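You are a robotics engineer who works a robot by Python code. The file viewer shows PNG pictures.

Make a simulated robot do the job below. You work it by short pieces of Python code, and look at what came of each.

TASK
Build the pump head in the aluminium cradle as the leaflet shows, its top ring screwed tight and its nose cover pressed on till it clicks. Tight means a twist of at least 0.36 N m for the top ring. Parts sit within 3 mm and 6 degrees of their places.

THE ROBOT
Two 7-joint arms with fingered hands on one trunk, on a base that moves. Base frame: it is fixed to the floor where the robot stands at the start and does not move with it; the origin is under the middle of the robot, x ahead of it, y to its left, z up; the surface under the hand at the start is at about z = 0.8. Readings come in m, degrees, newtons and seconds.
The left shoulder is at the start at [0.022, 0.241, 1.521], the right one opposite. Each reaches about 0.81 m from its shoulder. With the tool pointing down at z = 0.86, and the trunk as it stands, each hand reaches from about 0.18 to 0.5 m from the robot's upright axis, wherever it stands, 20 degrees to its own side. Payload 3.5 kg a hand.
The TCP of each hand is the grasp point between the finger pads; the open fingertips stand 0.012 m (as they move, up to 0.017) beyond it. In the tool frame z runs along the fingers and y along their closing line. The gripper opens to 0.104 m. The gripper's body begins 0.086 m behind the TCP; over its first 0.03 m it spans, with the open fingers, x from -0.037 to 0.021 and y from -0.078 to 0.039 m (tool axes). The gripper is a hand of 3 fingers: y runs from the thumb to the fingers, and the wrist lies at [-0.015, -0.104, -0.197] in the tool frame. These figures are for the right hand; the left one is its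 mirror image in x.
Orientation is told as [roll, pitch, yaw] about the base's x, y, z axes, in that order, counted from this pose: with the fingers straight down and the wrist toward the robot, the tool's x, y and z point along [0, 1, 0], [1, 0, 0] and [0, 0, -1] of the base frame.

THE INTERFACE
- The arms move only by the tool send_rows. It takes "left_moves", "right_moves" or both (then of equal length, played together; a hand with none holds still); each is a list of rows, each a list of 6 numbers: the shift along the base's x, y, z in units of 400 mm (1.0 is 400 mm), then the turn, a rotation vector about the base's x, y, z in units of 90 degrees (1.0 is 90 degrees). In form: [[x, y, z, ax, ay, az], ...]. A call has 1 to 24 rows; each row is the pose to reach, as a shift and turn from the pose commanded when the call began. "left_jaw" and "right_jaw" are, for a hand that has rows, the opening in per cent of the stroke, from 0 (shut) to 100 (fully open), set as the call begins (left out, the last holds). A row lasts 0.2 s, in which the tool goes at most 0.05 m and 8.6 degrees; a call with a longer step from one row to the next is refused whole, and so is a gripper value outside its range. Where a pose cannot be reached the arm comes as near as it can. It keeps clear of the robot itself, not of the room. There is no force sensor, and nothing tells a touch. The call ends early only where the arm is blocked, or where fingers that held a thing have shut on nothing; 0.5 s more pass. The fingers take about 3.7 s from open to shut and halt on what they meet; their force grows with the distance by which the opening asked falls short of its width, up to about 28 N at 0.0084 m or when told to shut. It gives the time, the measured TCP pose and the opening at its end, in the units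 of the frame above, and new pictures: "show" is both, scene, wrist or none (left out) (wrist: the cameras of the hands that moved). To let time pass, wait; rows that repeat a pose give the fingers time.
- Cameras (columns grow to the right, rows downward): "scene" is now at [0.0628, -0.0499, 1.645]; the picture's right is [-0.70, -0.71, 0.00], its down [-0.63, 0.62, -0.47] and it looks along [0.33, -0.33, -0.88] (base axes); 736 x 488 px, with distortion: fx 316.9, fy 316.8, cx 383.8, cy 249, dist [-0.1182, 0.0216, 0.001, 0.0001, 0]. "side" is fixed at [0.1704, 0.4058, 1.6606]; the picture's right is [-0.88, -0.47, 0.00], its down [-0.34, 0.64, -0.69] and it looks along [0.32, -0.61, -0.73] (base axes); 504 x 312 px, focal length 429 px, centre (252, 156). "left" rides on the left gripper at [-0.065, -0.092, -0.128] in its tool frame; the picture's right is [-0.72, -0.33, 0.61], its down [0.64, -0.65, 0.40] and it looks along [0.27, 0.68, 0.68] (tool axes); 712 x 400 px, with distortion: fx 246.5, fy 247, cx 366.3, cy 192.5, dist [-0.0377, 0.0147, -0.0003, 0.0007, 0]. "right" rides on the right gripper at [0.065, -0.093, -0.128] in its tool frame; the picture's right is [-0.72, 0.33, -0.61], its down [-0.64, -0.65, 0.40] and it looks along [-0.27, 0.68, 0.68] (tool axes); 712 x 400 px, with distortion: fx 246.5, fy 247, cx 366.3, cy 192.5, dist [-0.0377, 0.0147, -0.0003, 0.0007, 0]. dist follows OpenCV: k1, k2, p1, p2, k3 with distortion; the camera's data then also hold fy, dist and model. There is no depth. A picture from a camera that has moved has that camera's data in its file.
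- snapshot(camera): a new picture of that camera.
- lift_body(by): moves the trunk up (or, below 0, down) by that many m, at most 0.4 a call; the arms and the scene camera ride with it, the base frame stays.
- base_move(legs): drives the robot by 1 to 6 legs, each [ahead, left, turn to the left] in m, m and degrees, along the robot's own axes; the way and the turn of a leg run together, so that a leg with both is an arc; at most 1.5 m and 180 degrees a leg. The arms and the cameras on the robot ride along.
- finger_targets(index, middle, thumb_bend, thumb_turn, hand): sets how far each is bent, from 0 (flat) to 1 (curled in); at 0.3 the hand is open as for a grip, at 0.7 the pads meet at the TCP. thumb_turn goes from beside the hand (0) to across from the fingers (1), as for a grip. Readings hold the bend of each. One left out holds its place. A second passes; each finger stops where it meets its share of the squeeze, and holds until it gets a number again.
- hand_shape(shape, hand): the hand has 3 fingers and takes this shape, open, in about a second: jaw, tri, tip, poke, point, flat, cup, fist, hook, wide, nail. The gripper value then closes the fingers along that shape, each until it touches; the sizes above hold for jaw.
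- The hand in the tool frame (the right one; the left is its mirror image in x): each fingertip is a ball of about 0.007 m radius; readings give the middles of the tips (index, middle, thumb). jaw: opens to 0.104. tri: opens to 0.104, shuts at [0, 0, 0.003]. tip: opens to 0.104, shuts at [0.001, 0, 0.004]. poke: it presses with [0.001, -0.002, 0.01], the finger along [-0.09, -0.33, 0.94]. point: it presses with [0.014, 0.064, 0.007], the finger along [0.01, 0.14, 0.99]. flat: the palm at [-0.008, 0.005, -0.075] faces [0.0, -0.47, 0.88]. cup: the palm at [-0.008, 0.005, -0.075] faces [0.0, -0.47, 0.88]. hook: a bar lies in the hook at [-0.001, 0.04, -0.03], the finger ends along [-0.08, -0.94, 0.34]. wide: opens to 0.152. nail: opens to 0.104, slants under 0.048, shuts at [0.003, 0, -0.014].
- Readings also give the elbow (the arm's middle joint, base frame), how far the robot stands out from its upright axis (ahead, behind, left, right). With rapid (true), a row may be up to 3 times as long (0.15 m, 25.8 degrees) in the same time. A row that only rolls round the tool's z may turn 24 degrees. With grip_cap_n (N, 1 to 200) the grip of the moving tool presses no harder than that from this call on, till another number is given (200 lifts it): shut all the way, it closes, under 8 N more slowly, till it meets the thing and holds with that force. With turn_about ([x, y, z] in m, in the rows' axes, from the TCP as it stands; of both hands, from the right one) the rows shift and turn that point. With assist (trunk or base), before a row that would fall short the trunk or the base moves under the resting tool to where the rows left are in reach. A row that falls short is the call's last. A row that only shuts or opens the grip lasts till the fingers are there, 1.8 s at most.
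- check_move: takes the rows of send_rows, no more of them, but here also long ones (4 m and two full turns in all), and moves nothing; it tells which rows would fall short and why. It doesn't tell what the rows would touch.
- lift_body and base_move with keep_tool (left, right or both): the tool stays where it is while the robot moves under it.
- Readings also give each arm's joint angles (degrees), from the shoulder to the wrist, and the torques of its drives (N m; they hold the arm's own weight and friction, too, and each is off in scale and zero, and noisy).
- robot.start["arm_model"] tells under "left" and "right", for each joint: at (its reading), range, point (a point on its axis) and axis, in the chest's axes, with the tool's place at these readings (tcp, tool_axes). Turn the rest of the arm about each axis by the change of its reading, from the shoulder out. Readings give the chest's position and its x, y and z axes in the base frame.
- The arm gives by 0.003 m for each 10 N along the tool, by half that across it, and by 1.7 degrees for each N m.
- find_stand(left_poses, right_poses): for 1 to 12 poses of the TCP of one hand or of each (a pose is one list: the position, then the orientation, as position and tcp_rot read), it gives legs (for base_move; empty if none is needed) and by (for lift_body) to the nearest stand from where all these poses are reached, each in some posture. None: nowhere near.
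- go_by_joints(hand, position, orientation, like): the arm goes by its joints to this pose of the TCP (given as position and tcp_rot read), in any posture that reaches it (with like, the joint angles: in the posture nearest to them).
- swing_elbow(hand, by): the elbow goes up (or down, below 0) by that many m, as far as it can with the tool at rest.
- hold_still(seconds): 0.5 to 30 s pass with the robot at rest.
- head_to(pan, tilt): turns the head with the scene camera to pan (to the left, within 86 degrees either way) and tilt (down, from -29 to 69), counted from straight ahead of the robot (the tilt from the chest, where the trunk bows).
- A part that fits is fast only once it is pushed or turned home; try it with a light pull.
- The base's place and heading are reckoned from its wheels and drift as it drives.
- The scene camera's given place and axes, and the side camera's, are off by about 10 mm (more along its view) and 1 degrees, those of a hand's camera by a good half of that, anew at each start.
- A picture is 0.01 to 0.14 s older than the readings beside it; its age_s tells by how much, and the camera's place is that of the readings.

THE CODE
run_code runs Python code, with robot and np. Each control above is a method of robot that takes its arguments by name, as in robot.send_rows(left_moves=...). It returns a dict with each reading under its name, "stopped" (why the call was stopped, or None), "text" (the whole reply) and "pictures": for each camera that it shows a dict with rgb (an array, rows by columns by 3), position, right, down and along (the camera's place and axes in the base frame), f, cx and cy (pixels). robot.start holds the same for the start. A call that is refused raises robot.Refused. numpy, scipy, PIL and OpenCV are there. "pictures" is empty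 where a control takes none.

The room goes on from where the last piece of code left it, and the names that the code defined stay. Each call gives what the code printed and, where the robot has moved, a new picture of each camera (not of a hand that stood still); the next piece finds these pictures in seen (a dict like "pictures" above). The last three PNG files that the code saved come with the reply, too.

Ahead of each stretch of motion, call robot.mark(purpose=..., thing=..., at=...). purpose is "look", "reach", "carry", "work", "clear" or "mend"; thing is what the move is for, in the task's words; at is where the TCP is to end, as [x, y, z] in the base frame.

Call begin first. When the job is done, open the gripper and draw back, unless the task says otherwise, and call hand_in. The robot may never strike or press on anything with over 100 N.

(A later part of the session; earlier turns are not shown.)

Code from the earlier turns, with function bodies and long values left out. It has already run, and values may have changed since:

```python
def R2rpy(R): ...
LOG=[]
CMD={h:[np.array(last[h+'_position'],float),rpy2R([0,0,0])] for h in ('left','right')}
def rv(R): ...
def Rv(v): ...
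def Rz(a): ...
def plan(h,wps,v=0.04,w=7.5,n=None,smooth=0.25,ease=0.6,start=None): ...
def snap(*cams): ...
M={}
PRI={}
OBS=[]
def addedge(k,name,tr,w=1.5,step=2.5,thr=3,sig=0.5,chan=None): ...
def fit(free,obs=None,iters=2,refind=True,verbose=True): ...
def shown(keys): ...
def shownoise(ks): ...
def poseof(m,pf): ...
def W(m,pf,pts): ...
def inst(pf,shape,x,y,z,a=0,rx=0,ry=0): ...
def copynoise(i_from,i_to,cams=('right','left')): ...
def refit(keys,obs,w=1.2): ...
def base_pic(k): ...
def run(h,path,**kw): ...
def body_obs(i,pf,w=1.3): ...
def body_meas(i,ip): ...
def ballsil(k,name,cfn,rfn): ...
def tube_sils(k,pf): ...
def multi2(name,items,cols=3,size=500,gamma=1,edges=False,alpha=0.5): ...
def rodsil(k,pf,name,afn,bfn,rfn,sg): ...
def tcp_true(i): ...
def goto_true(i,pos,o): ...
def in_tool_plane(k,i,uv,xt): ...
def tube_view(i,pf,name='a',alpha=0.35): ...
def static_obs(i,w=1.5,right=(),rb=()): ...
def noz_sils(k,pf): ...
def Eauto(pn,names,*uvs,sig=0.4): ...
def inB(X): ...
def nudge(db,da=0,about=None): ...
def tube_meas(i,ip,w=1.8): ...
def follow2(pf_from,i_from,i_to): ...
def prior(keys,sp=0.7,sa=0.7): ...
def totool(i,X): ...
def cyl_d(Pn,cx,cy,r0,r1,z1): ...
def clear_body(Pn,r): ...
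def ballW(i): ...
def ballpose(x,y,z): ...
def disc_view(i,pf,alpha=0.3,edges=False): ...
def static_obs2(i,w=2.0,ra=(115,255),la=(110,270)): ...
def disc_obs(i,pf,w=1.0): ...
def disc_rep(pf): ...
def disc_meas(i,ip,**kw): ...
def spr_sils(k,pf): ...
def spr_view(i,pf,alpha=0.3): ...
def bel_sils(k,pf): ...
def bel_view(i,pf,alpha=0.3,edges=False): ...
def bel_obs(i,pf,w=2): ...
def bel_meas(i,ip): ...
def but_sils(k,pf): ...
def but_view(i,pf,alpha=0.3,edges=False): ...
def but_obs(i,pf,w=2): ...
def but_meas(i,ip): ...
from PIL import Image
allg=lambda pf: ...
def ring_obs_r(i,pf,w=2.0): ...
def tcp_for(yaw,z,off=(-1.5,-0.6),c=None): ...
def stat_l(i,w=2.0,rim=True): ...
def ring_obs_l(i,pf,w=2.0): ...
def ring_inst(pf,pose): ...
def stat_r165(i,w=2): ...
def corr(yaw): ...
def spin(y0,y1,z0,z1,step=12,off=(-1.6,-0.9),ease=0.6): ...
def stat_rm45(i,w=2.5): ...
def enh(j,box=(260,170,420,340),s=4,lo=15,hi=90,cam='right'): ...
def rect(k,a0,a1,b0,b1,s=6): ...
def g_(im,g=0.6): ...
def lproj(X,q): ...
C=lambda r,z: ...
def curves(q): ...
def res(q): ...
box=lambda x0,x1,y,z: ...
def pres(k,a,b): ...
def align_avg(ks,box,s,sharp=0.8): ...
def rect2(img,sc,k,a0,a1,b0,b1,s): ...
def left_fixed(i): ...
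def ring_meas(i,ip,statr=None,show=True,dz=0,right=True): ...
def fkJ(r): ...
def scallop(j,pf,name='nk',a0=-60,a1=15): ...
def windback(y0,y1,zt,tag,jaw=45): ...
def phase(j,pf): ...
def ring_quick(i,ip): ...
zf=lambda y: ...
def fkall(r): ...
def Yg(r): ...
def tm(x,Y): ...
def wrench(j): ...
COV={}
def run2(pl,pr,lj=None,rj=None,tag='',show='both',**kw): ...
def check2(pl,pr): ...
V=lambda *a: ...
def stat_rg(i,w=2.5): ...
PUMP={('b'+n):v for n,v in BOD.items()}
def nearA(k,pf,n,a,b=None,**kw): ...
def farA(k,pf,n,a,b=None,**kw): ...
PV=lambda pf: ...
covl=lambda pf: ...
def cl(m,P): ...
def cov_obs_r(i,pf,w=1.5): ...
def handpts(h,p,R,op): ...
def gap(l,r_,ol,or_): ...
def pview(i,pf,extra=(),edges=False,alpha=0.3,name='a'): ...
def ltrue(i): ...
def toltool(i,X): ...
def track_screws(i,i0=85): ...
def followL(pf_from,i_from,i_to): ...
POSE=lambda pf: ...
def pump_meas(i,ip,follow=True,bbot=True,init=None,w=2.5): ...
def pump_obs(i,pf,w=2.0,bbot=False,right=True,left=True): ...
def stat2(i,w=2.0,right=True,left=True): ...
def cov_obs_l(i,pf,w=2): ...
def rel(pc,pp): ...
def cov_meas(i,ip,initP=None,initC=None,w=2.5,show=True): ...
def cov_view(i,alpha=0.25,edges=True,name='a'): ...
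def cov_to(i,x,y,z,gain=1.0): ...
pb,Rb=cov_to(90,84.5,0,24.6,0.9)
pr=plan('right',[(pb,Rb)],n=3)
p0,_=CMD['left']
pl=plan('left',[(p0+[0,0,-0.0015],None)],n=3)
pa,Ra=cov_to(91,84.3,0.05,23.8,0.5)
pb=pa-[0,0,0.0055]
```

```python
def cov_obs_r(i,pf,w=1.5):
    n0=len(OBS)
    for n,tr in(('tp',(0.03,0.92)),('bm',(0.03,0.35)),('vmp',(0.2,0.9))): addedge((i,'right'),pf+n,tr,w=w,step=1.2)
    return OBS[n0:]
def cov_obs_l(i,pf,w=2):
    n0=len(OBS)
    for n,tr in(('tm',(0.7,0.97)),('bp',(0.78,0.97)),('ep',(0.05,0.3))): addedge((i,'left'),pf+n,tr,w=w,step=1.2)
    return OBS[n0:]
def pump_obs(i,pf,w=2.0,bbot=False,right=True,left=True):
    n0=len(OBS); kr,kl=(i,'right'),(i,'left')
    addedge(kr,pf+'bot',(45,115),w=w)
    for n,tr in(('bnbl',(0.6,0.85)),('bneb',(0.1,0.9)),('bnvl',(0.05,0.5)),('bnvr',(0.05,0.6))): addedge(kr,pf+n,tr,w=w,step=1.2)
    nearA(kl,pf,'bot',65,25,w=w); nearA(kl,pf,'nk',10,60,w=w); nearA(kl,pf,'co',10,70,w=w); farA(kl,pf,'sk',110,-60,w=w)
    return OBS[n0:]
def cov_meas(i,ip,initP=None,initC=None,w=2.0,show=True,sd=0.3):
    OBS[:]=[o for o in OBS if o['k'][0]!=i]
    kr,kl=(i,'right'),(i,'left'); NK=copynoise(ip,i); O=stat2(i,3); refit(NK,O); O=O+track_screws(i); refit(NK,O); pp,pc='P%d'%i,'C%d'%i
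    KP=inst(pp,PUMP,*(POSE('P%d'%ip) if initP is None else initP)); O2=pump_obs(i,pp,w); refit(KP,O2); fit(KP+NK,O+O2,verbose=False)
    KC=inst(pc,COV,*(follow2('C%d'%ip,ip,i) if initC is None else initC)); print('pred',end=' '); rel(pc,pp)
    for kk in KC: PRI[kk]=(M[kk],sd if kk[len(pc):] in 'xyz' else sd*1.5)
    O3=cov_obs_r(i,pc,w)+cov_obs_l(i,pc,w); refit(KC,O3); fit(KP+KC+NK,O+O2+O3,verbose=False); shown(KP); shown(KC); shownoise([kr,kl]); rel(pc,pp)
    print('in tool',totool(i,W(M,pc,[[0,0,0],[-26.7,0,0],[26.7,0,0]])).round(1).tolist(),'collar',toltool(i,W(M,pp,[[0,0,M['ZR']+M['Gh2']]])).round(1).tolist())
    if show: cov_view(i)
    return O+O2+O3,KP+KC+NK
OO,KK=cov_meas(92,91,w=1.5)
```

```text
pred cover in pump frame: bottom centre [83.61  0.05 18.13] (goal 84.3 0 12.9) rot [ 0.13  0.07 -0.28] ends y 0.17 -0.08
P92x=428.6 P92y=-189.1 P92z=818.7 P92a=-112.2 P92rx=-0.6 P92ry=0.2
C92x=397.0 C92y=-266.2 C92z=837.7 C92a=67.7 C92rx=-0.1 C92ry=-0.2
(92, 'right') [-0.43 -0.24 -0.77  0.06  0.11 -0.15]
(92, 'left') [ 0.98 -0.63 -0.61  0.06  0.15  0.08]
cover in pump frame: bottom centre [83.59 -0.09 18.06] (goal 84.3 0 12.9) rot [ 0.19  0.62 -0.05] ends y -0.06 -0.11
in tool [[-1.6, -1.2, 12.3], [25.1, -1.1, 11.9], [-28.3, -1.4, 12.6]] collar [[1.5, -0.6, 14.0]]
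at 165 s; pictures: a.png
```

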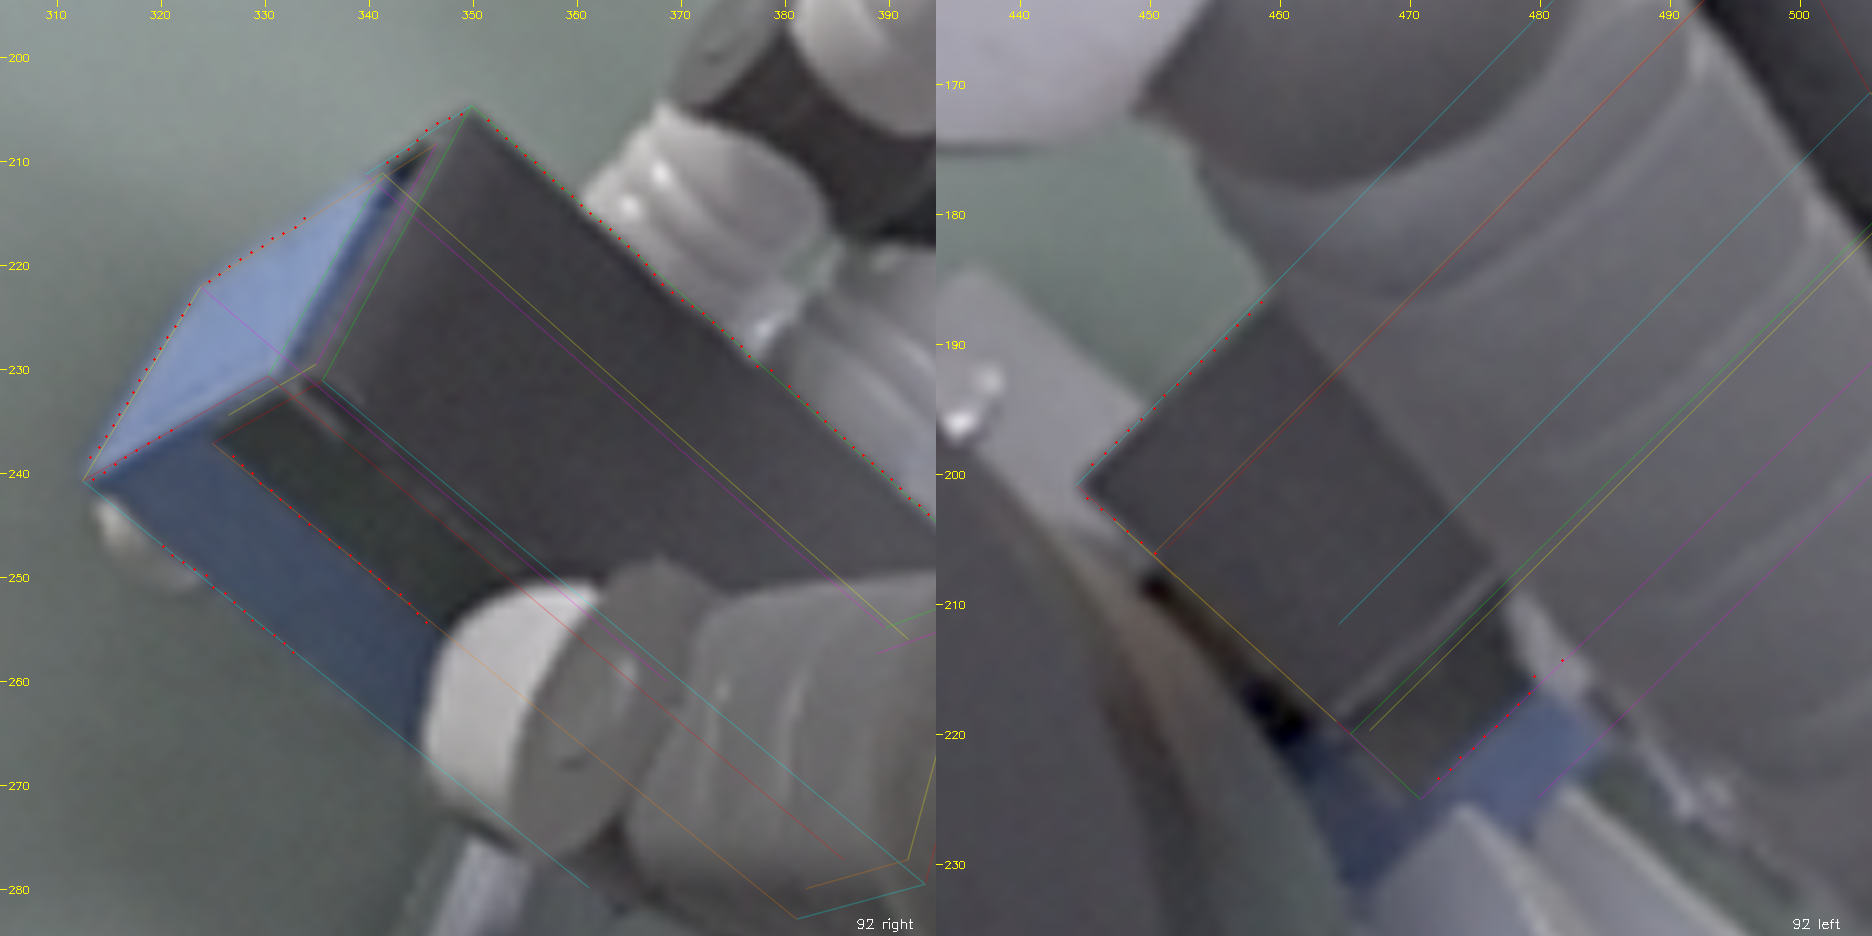

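```python
pa,Ra=cov_to(92,84.3,0.0,15.0,0.0); pb=pa-[0,0,0.0072]
run('right',plan('right',[(pa,Ra,0.003),(pb,Ra,0.0025)],smooth=0,ease=1),tag='cover pressed',show='wrist'); snap('left')
wrench(93); OO,KK=cov_meas(93,92,w=2,sd=0.6)
```

```text
LOG 93 cover pressed rows 4 cmd [ 0.3942 -0.267   0.8396] [ -0.8  -2.  158. ] err mm [0.1 0.7 4.6]
t=167.4 stopped=None
 right pos [0.3943, -0.2663, 0.8442] rot [-0.9, -1.9, 158.1] w 0.0184 q [75.6, 42.9, -96.4, 76.1, 112.4, -89.6, -129.1]
   tips [[0.0054, 0.0158, 0.004], [-0.0128, 0.0158, 0.0041], [-0.0012, -0.0183, 0.0033]] bend [0.64, 0.63, 0.62, 1.0]
   tq [6.26, 2.22, 3.39, 0.18, -0.57, 0.81, -0.28]
 chest [0.0351, 0.0007, 1.2405] base [-0.0013, 0.0015, -0.1]
93 dtau [-4.05 -1.1  -1.99 -0.78 -0.91  1.26 -0.1 ] | hand exerts (tool axes) F [-1.5 -1.1 12.6] T [-0.04  0.08  0.03] sd Tz 0.08 sdFz 0.7
pred cover in pump frame: bottom centre [83.35 -1.09 11.56] (goal 84.3 0 12.9) rot [0.12 0.08 0.07] ends y -1.12 -1.06
P93x=428.5 P93y=-188.4 P93z=818.9 P93a=-112.4 P93rx=-0.1 P93ry=0.0
C93x=395.0 C93y=-264.8 C93z=830.7 C93a=68.3 C93rx=-0.7 C93ry=0.1
(93, 'right') [-0.88  0.51  1.35 -0.1  -0.04 -0.27]
(93, 'left') [ 0.98 -0.68 -0.48  0.06  0.18  0.12]
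cover in pump frame: bottom centre [83.42 -1.82 11.54] (goal 84.3 0 12.9) rot [ 0.12 -0.51  0.73] ends y -2.16 -1.48
in tool [[-1.6, -0.5, 12.3], [25.1, -0.6, 11.7], [-28.3, -0.4, 12.9]] collar [[1.5, -0.6, 13.8]]
at 167 s; pictures: scene, right, side, a.png
```

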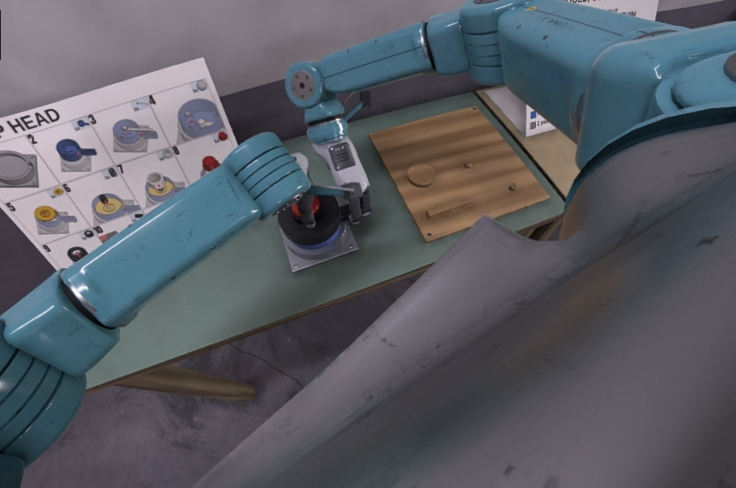

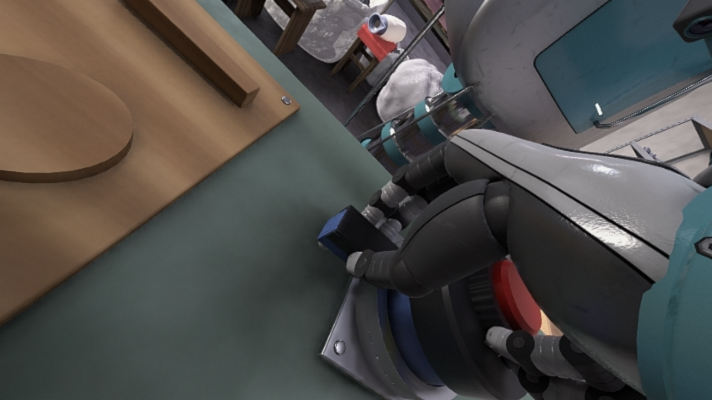

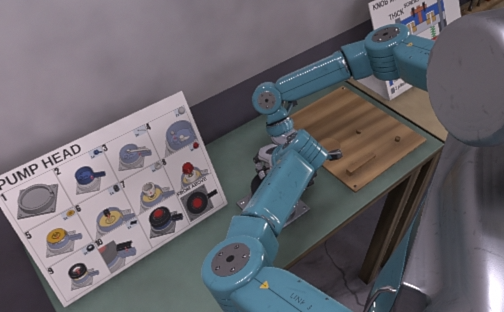

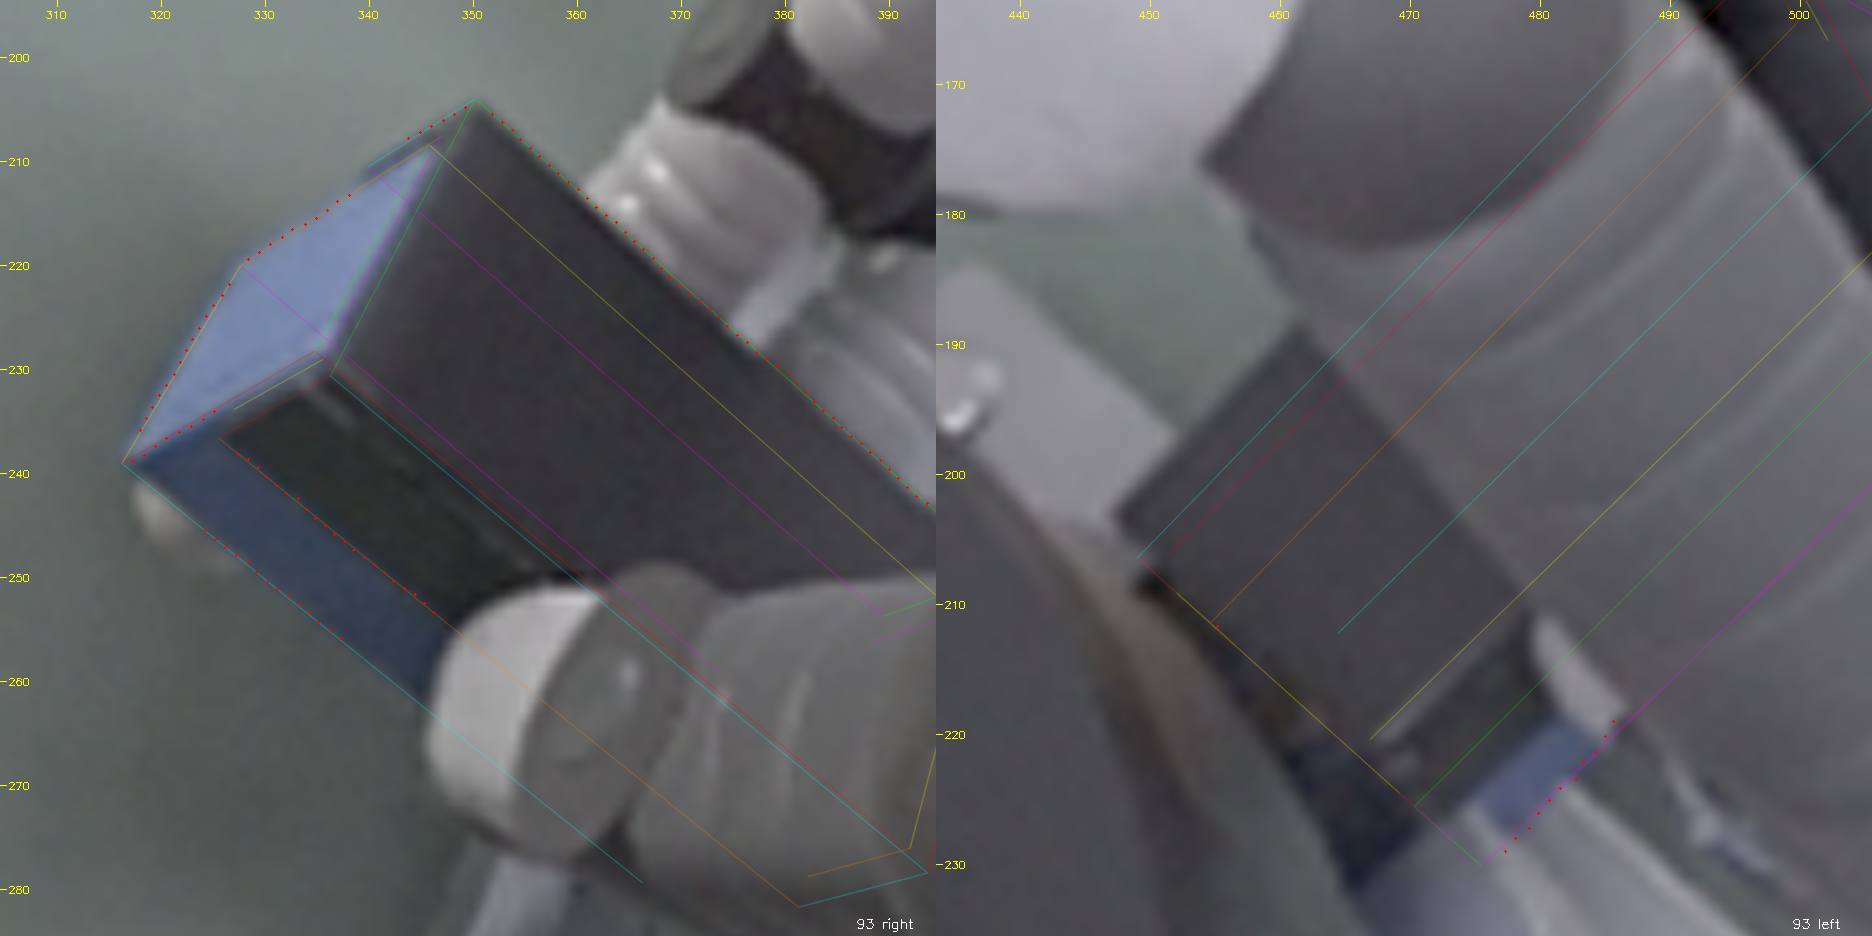

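```python
def goalC(pp,x=84.0,z=13.3):
    Rp,tp=poseof(M,pp); t=tp+Rp@V(x,0,z); return [*t,M[pp+'a']+180,M[pp+'rx'],M[pp+'ry']]
OO,KK=cov_meas(93,92,initP=POSE('P93'),initC=goalC('P93'),w=1.5,sd=1.0)
print(LOG[93][1]['left_position'],LOG[93][1]['left_joint torques'])
Image.fromarray(np.hstack([enh(j,(308,198,368,256),14,10,170) for j in (92,93)])).save('b.png')
```

```text
pred cover in pump frame: bottom centre [84.   -0.01 13.31] (goal 84.3 0 12.9) rot [-0.05  0.02  0.02] ends y -0.02 -0.0
P93x=428.5 P93y=-188.4 P93z=818.9 P93a=-112.5 P93rx=-0.1 P93ry=-0.0
C93x=396.7 C93y=-265.7 C93z=832.7 C93a=67.0 C93rx=-0.4 C93ry=-2.4
(93, 'right') [-0.88  0.54  1.23 -0.12 -0.05 -0.28]
(93, 'left') [ 1.   -0.64 -0.47  0.05  0.16  0.09]
cover in pump frame: bottom centre [83.63  0.16 13.7 ] (goal 84.3 0 12.9) rot [ 2.29  0.64 -0.54] ends y 0.4 -0.09
in tool [[-1.4, -2.3, 10.2], [25.3, -1.8, 10.2], [-28.1, -2.8, 10.3]] collar [[1.5, -0.6, 13.8]]
[0.4288, -0.1892, 0.8956] [9.19, -4.12, 5.58, 2.88, 0.09, -0.02, -0.06]
at 167 s; pictures: a.png, b.png
```

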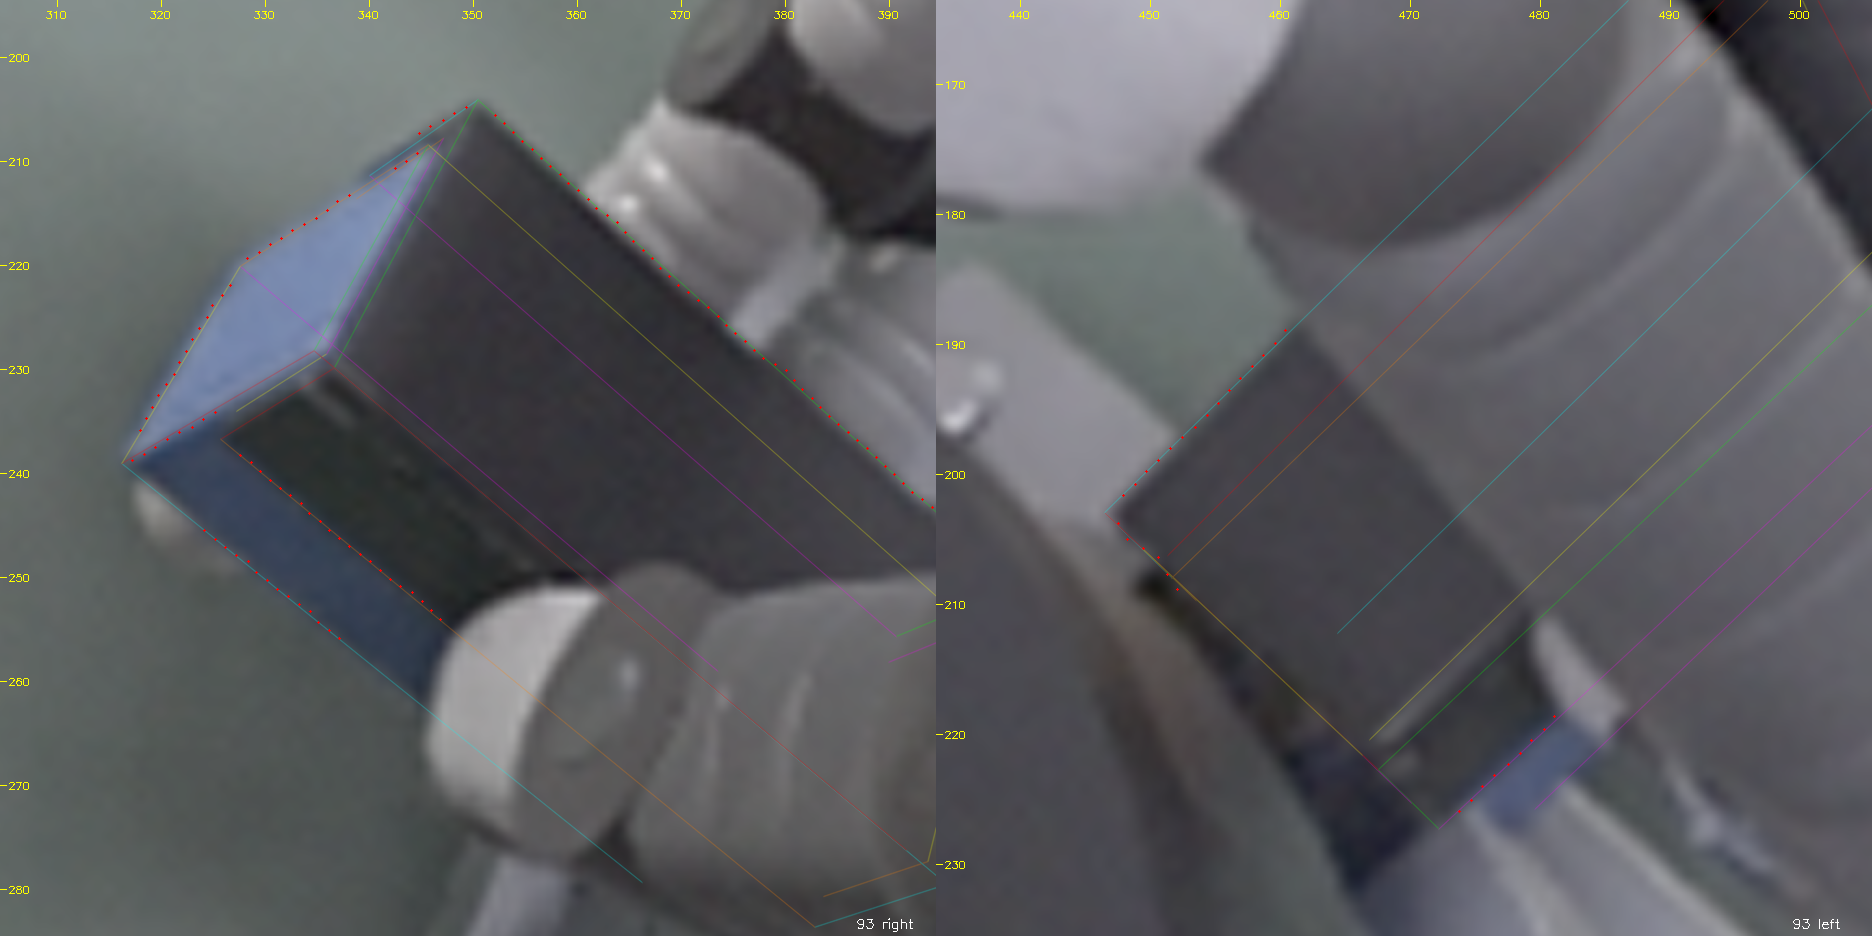

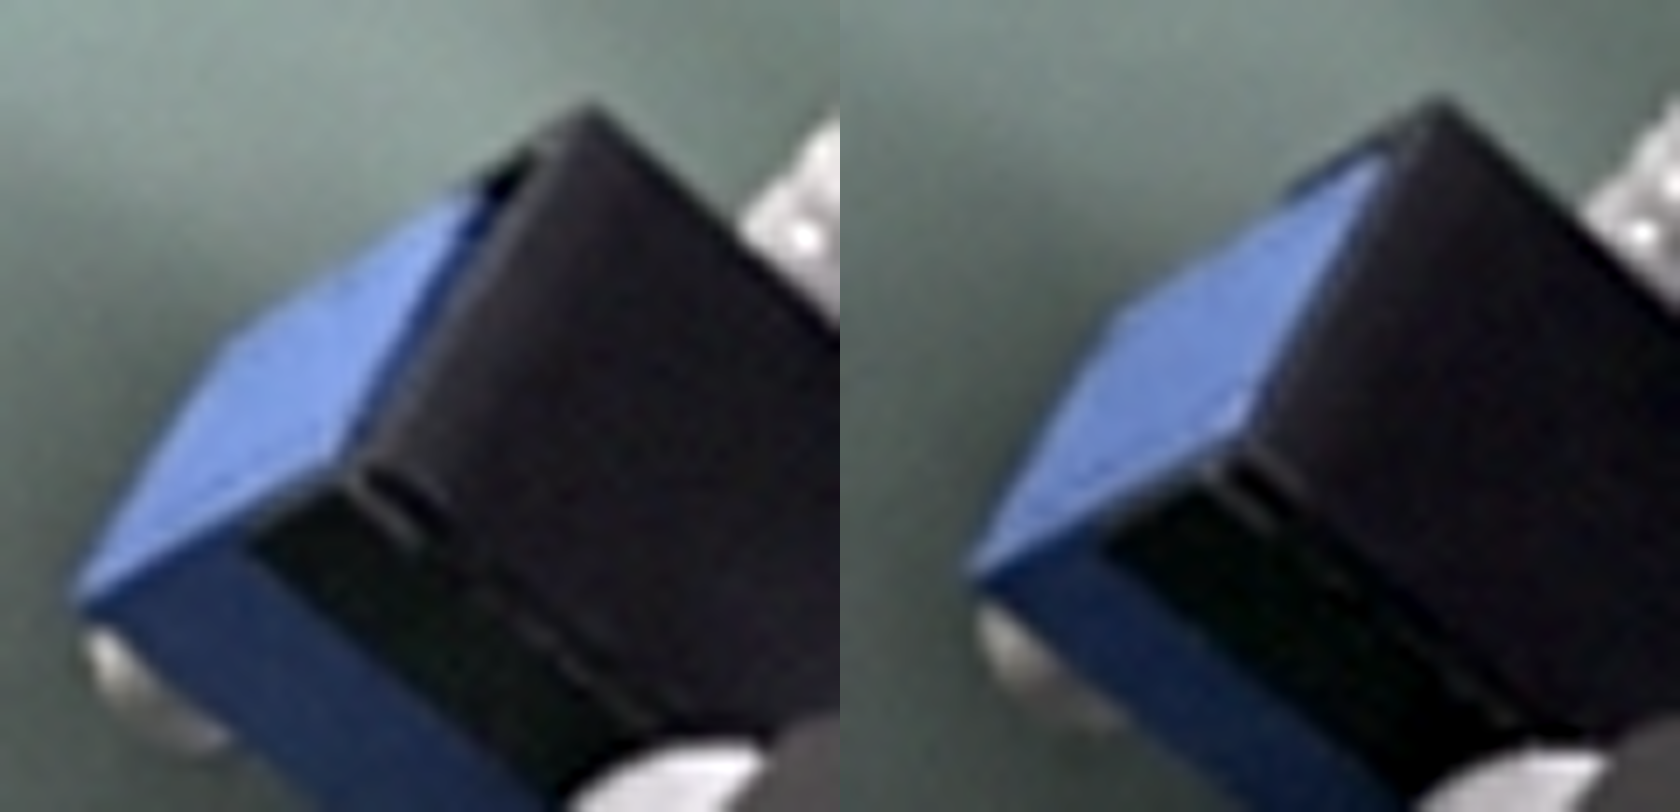

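```python
p0,_=CMD['right']; q0,_=CMD['left']
pr=plan('right',[(p0+[0,0,-0.0035],None)],n=2); pl=plan('left',[(q0+[0,0,-0.0012],None)],n=2)
run2(pl,pr,lj=0,rj=0,tag='cover pressed home',show='wrist')
wrench(94); OO,KK=cov_meas(94,93,initC=POSE('C93'),w=1.5,sd=1.0)
Image.fromarray(np.hstack([enh(j,(308,198,368,256),14,10,170) for j in (93,94)])).save('b.png')
```

```text
LOG 94 cover pressed home left rows 2 cmd [ 0.4289 -0.1916  0.8924] [  0.    0.  -30.1] err mm [-0.1  2.3  3.2]
LOG 94 cover pressed home right rows 2 cmd [ 0.3942 -0.267   0.8361] [ -0.8  -2.  158. ] err mm [0.3 1.1 8.6]
t=168.7 stopped=None
 left pos [0.4288, -0.1893, 0.8956] rot [0.0, -0.2, -29.8] w 0.0479 q [70.1, -11.3, -91.1, 77.7, 30.9, -71.0, 65.9]
   tips [[-0.0062, 0.0308, 0.0044], [0.011, 0.0311, 0.0042], [-0.0007, -0.0353, 0.0028]] bend [0.52, 0.52, 0.53, 1.0]
   tq [7.47, -3.99, 4.16, 2.0, 0.22, 0.11, -0.06]
 right pos [0.3945, -0.2659, 0.8447] rot [-1.0, -1.9, 158.2] w 0.0188 q [75.4, 42.8, -96.3, 75.9, 112.3, -89.6, -129.4]
   tips [[0.0054, 0.0158, 0.004], [-0.0118, 0.016, 0.0033], [0.0001, -0.0182, 0.0037]] bend [0.64, 0.63, 0.62, 1.0]
   tq [4.62, 3.38, 2.03, -0.75, -1.29, 1.16, -0.34]
 chest [0.0347, 0.001, 1.2405] base [-0.0013, 0.0015, -0.1]
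94 dtau [-6.14 -0.07 -3.31 -1.68 -1.6   1.63 -0.16] | hand exerts (tool axes) F [ 0.2 -2.4 18.6] T [-0.13 -0.06  0.08] sd Tz 0.08 sdFz 0.7
pred cover in pump frame: bottom centre [83.64  0.2  13.69] (goal 84.3 0 12.9) rot [ 2.42  0.54 -0.59] ends y 0.47 -0.07
P94x=428.3 P94y=-188.2 P94z=819.2 P94a=-112.4 P94rx=0.2 P94ry=0.1
C94x=396.8 C94y=-265.8 C94z=832.9 C94a=67.3 C94rx=-0.8 C94ry=-2.7
(94, 'right') [-0.68  0.75  1.29 -0.09 -0.06 -0.29]
(94, 'left') [ 1.   -0.68 -0.6   0.04  0.17  0.08]
cover in pump frame: bottom centre [83.66  0.36 13.91] (goal 84.3 0 12.9) rot [ 2.98  0.2  -0.26] ends y 0.48 0.24
in tool [[-1.1, -2.4, 9.7], [25.6, -2.1, 9.6], [-27.8, -2.7, 9.9]] collar [[1.5, -0.6, 13.6]]
at 169 s; pictures: scene, side, a.png, b.png
```

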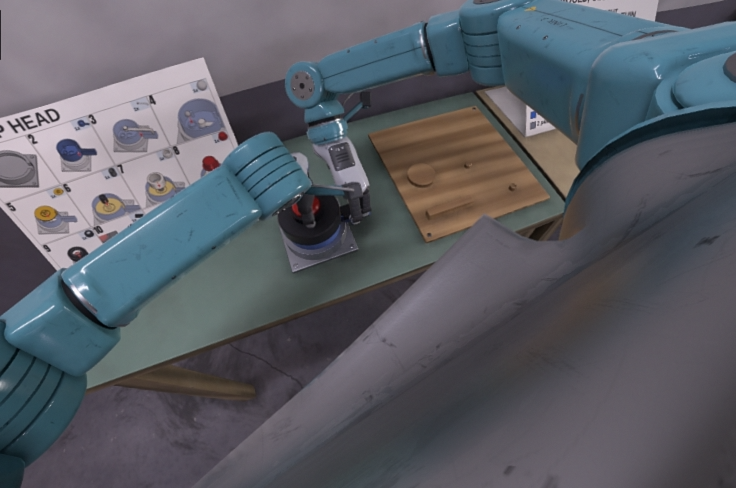

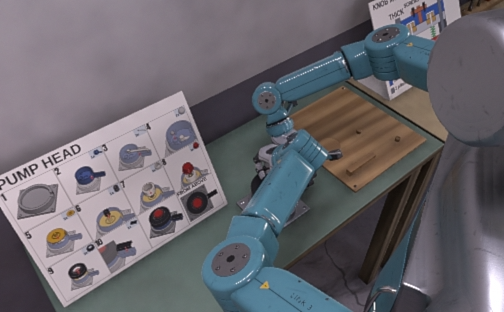

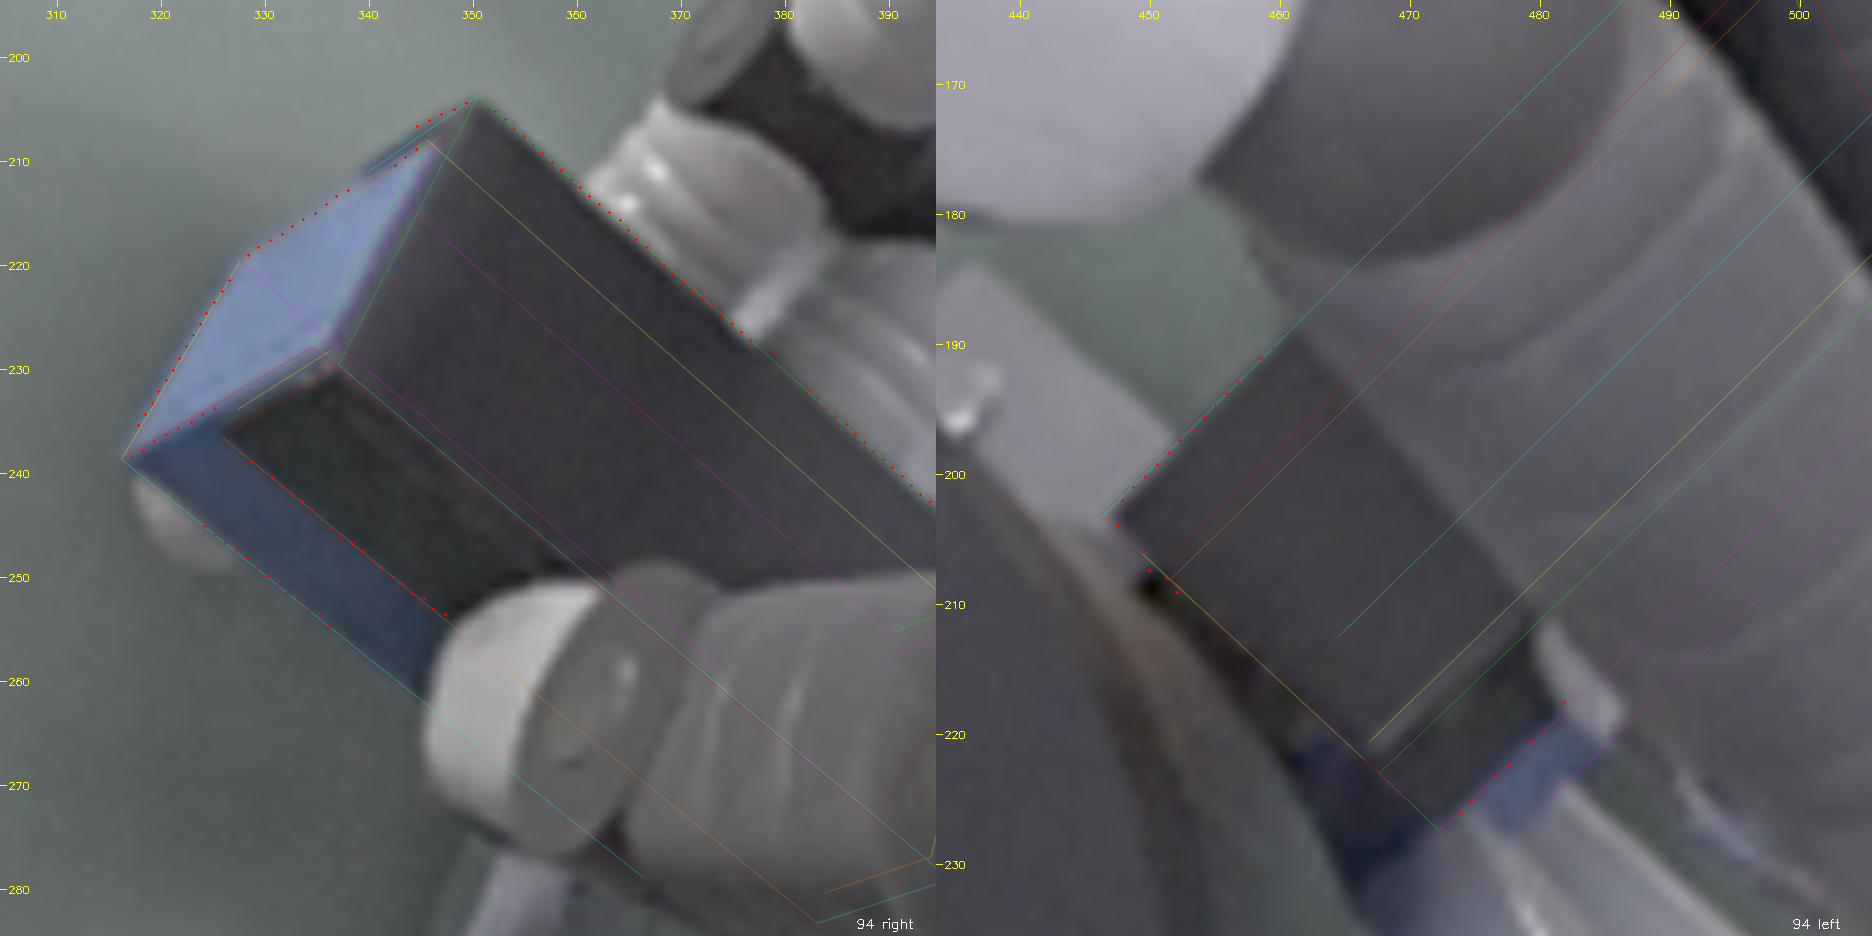

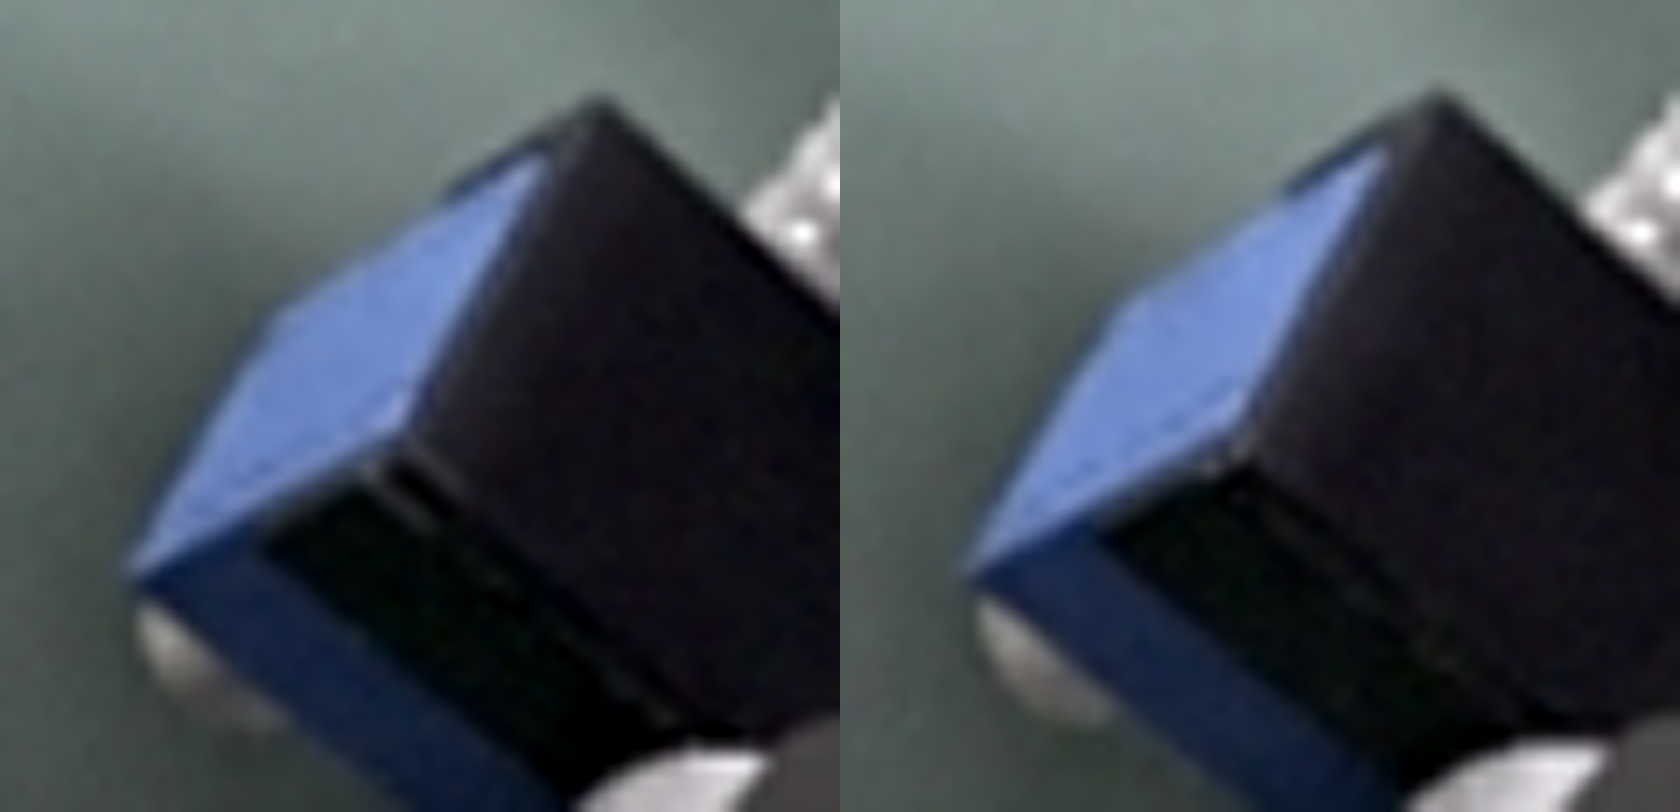

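```python
p0,_=CMD['right']
robot.mark(purpose='work',thing='nose cover',at=[float(p0[0]),float(p0[1]),0.8467])
run('right',plan('right',[(V(p0[0],p0[1],0.8442),None,0.0042),(V(p0[0],p0[1],0.8467),None,0.0025)],smooth=0,ease=1),tag='cover pull test',show='wrist'); snap('left')
wrench(95); OO,KK=cov_meas(95,94,initC=POSE('C93'),w=1.5,sd=1.0)
Image.fromarray(np.hstack([enh(j,(308,198,368,256),14,10,170) for j in (94,95)])).save('b.png')
```

```text
LOG 95 cover pull test rows 3 cmd [ 0.3942 -0.267   0.8467] [ -0.8  -2.  158. ] err mm [-0.1 -0.1 -1.1]
t=169.5 stopped=None
 right pos [0.3941, -0.2671, 0.8456] rot [-0.8, -1.9, 158.2] w 0.0181 q [76.6, 42.9, -98.0, 76.5, 113.2, -89.0, -129.1]
   tips [[0.0054, 0.0158, 0.004], [-0.0118, 0.016, 0.0033], [0.0001, -0.0182, 0.0037]] bend [0.64, 0.63, 0.62, 1.0]
   tq [10.1, 4.22, 5.79, 1.44, 0.6, -0.61, -0.12]
 chest [0.0364, 0.0004, 1.241] base [-0.0013, 0.0015, -0.1]
95 dtau [ 0.84  0.8   0.35  0.49  0.21 -0.24  0.06] | hand exerts (tool axes) F [ 0.5  0.9 -2.8] T [ 0.15 -0.07  0.05] sd Tz 0.08 sdFz 0.7
pred cover in pump frame: bottom centre [83.89 -0.11 13.6 ] (goal 84.3 0 12.9) rot [ 2.17  0.54 -0.6 ] ends y 0.17 -0.38
P95x=428.8 P95y=-188.2 P95z=819.1 P95a=-112.4 P95rx=-0.0 P95ry=-0.1
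C95x=396.7 C95y=-266.0 C95z=833.4 C95a=67.9 C95rx=-0.5 C95ry=-0.8
(95, 'right') [-0.7   0.29 -1.53  0.13  0.13  0.02]
(95, 'left') [ 0.84 -0.69 -0.45  0.05  0.17  0.16]
cover in pump frame: bottom centre [84.14  0.   14.23] (goal 84.3 0 12.9) rot [ 0.72 -0.15  0.28] ends y -0.13 0.13
in tool [[-2.8, -0.7, 13.1], [23.9, -0.6, 12.7], [-29.5, -0.8, 13.5]] collar [[1.7, -0.9, 13.4]]
at 170 s; pictures: scene, side, a.png, b.png
```

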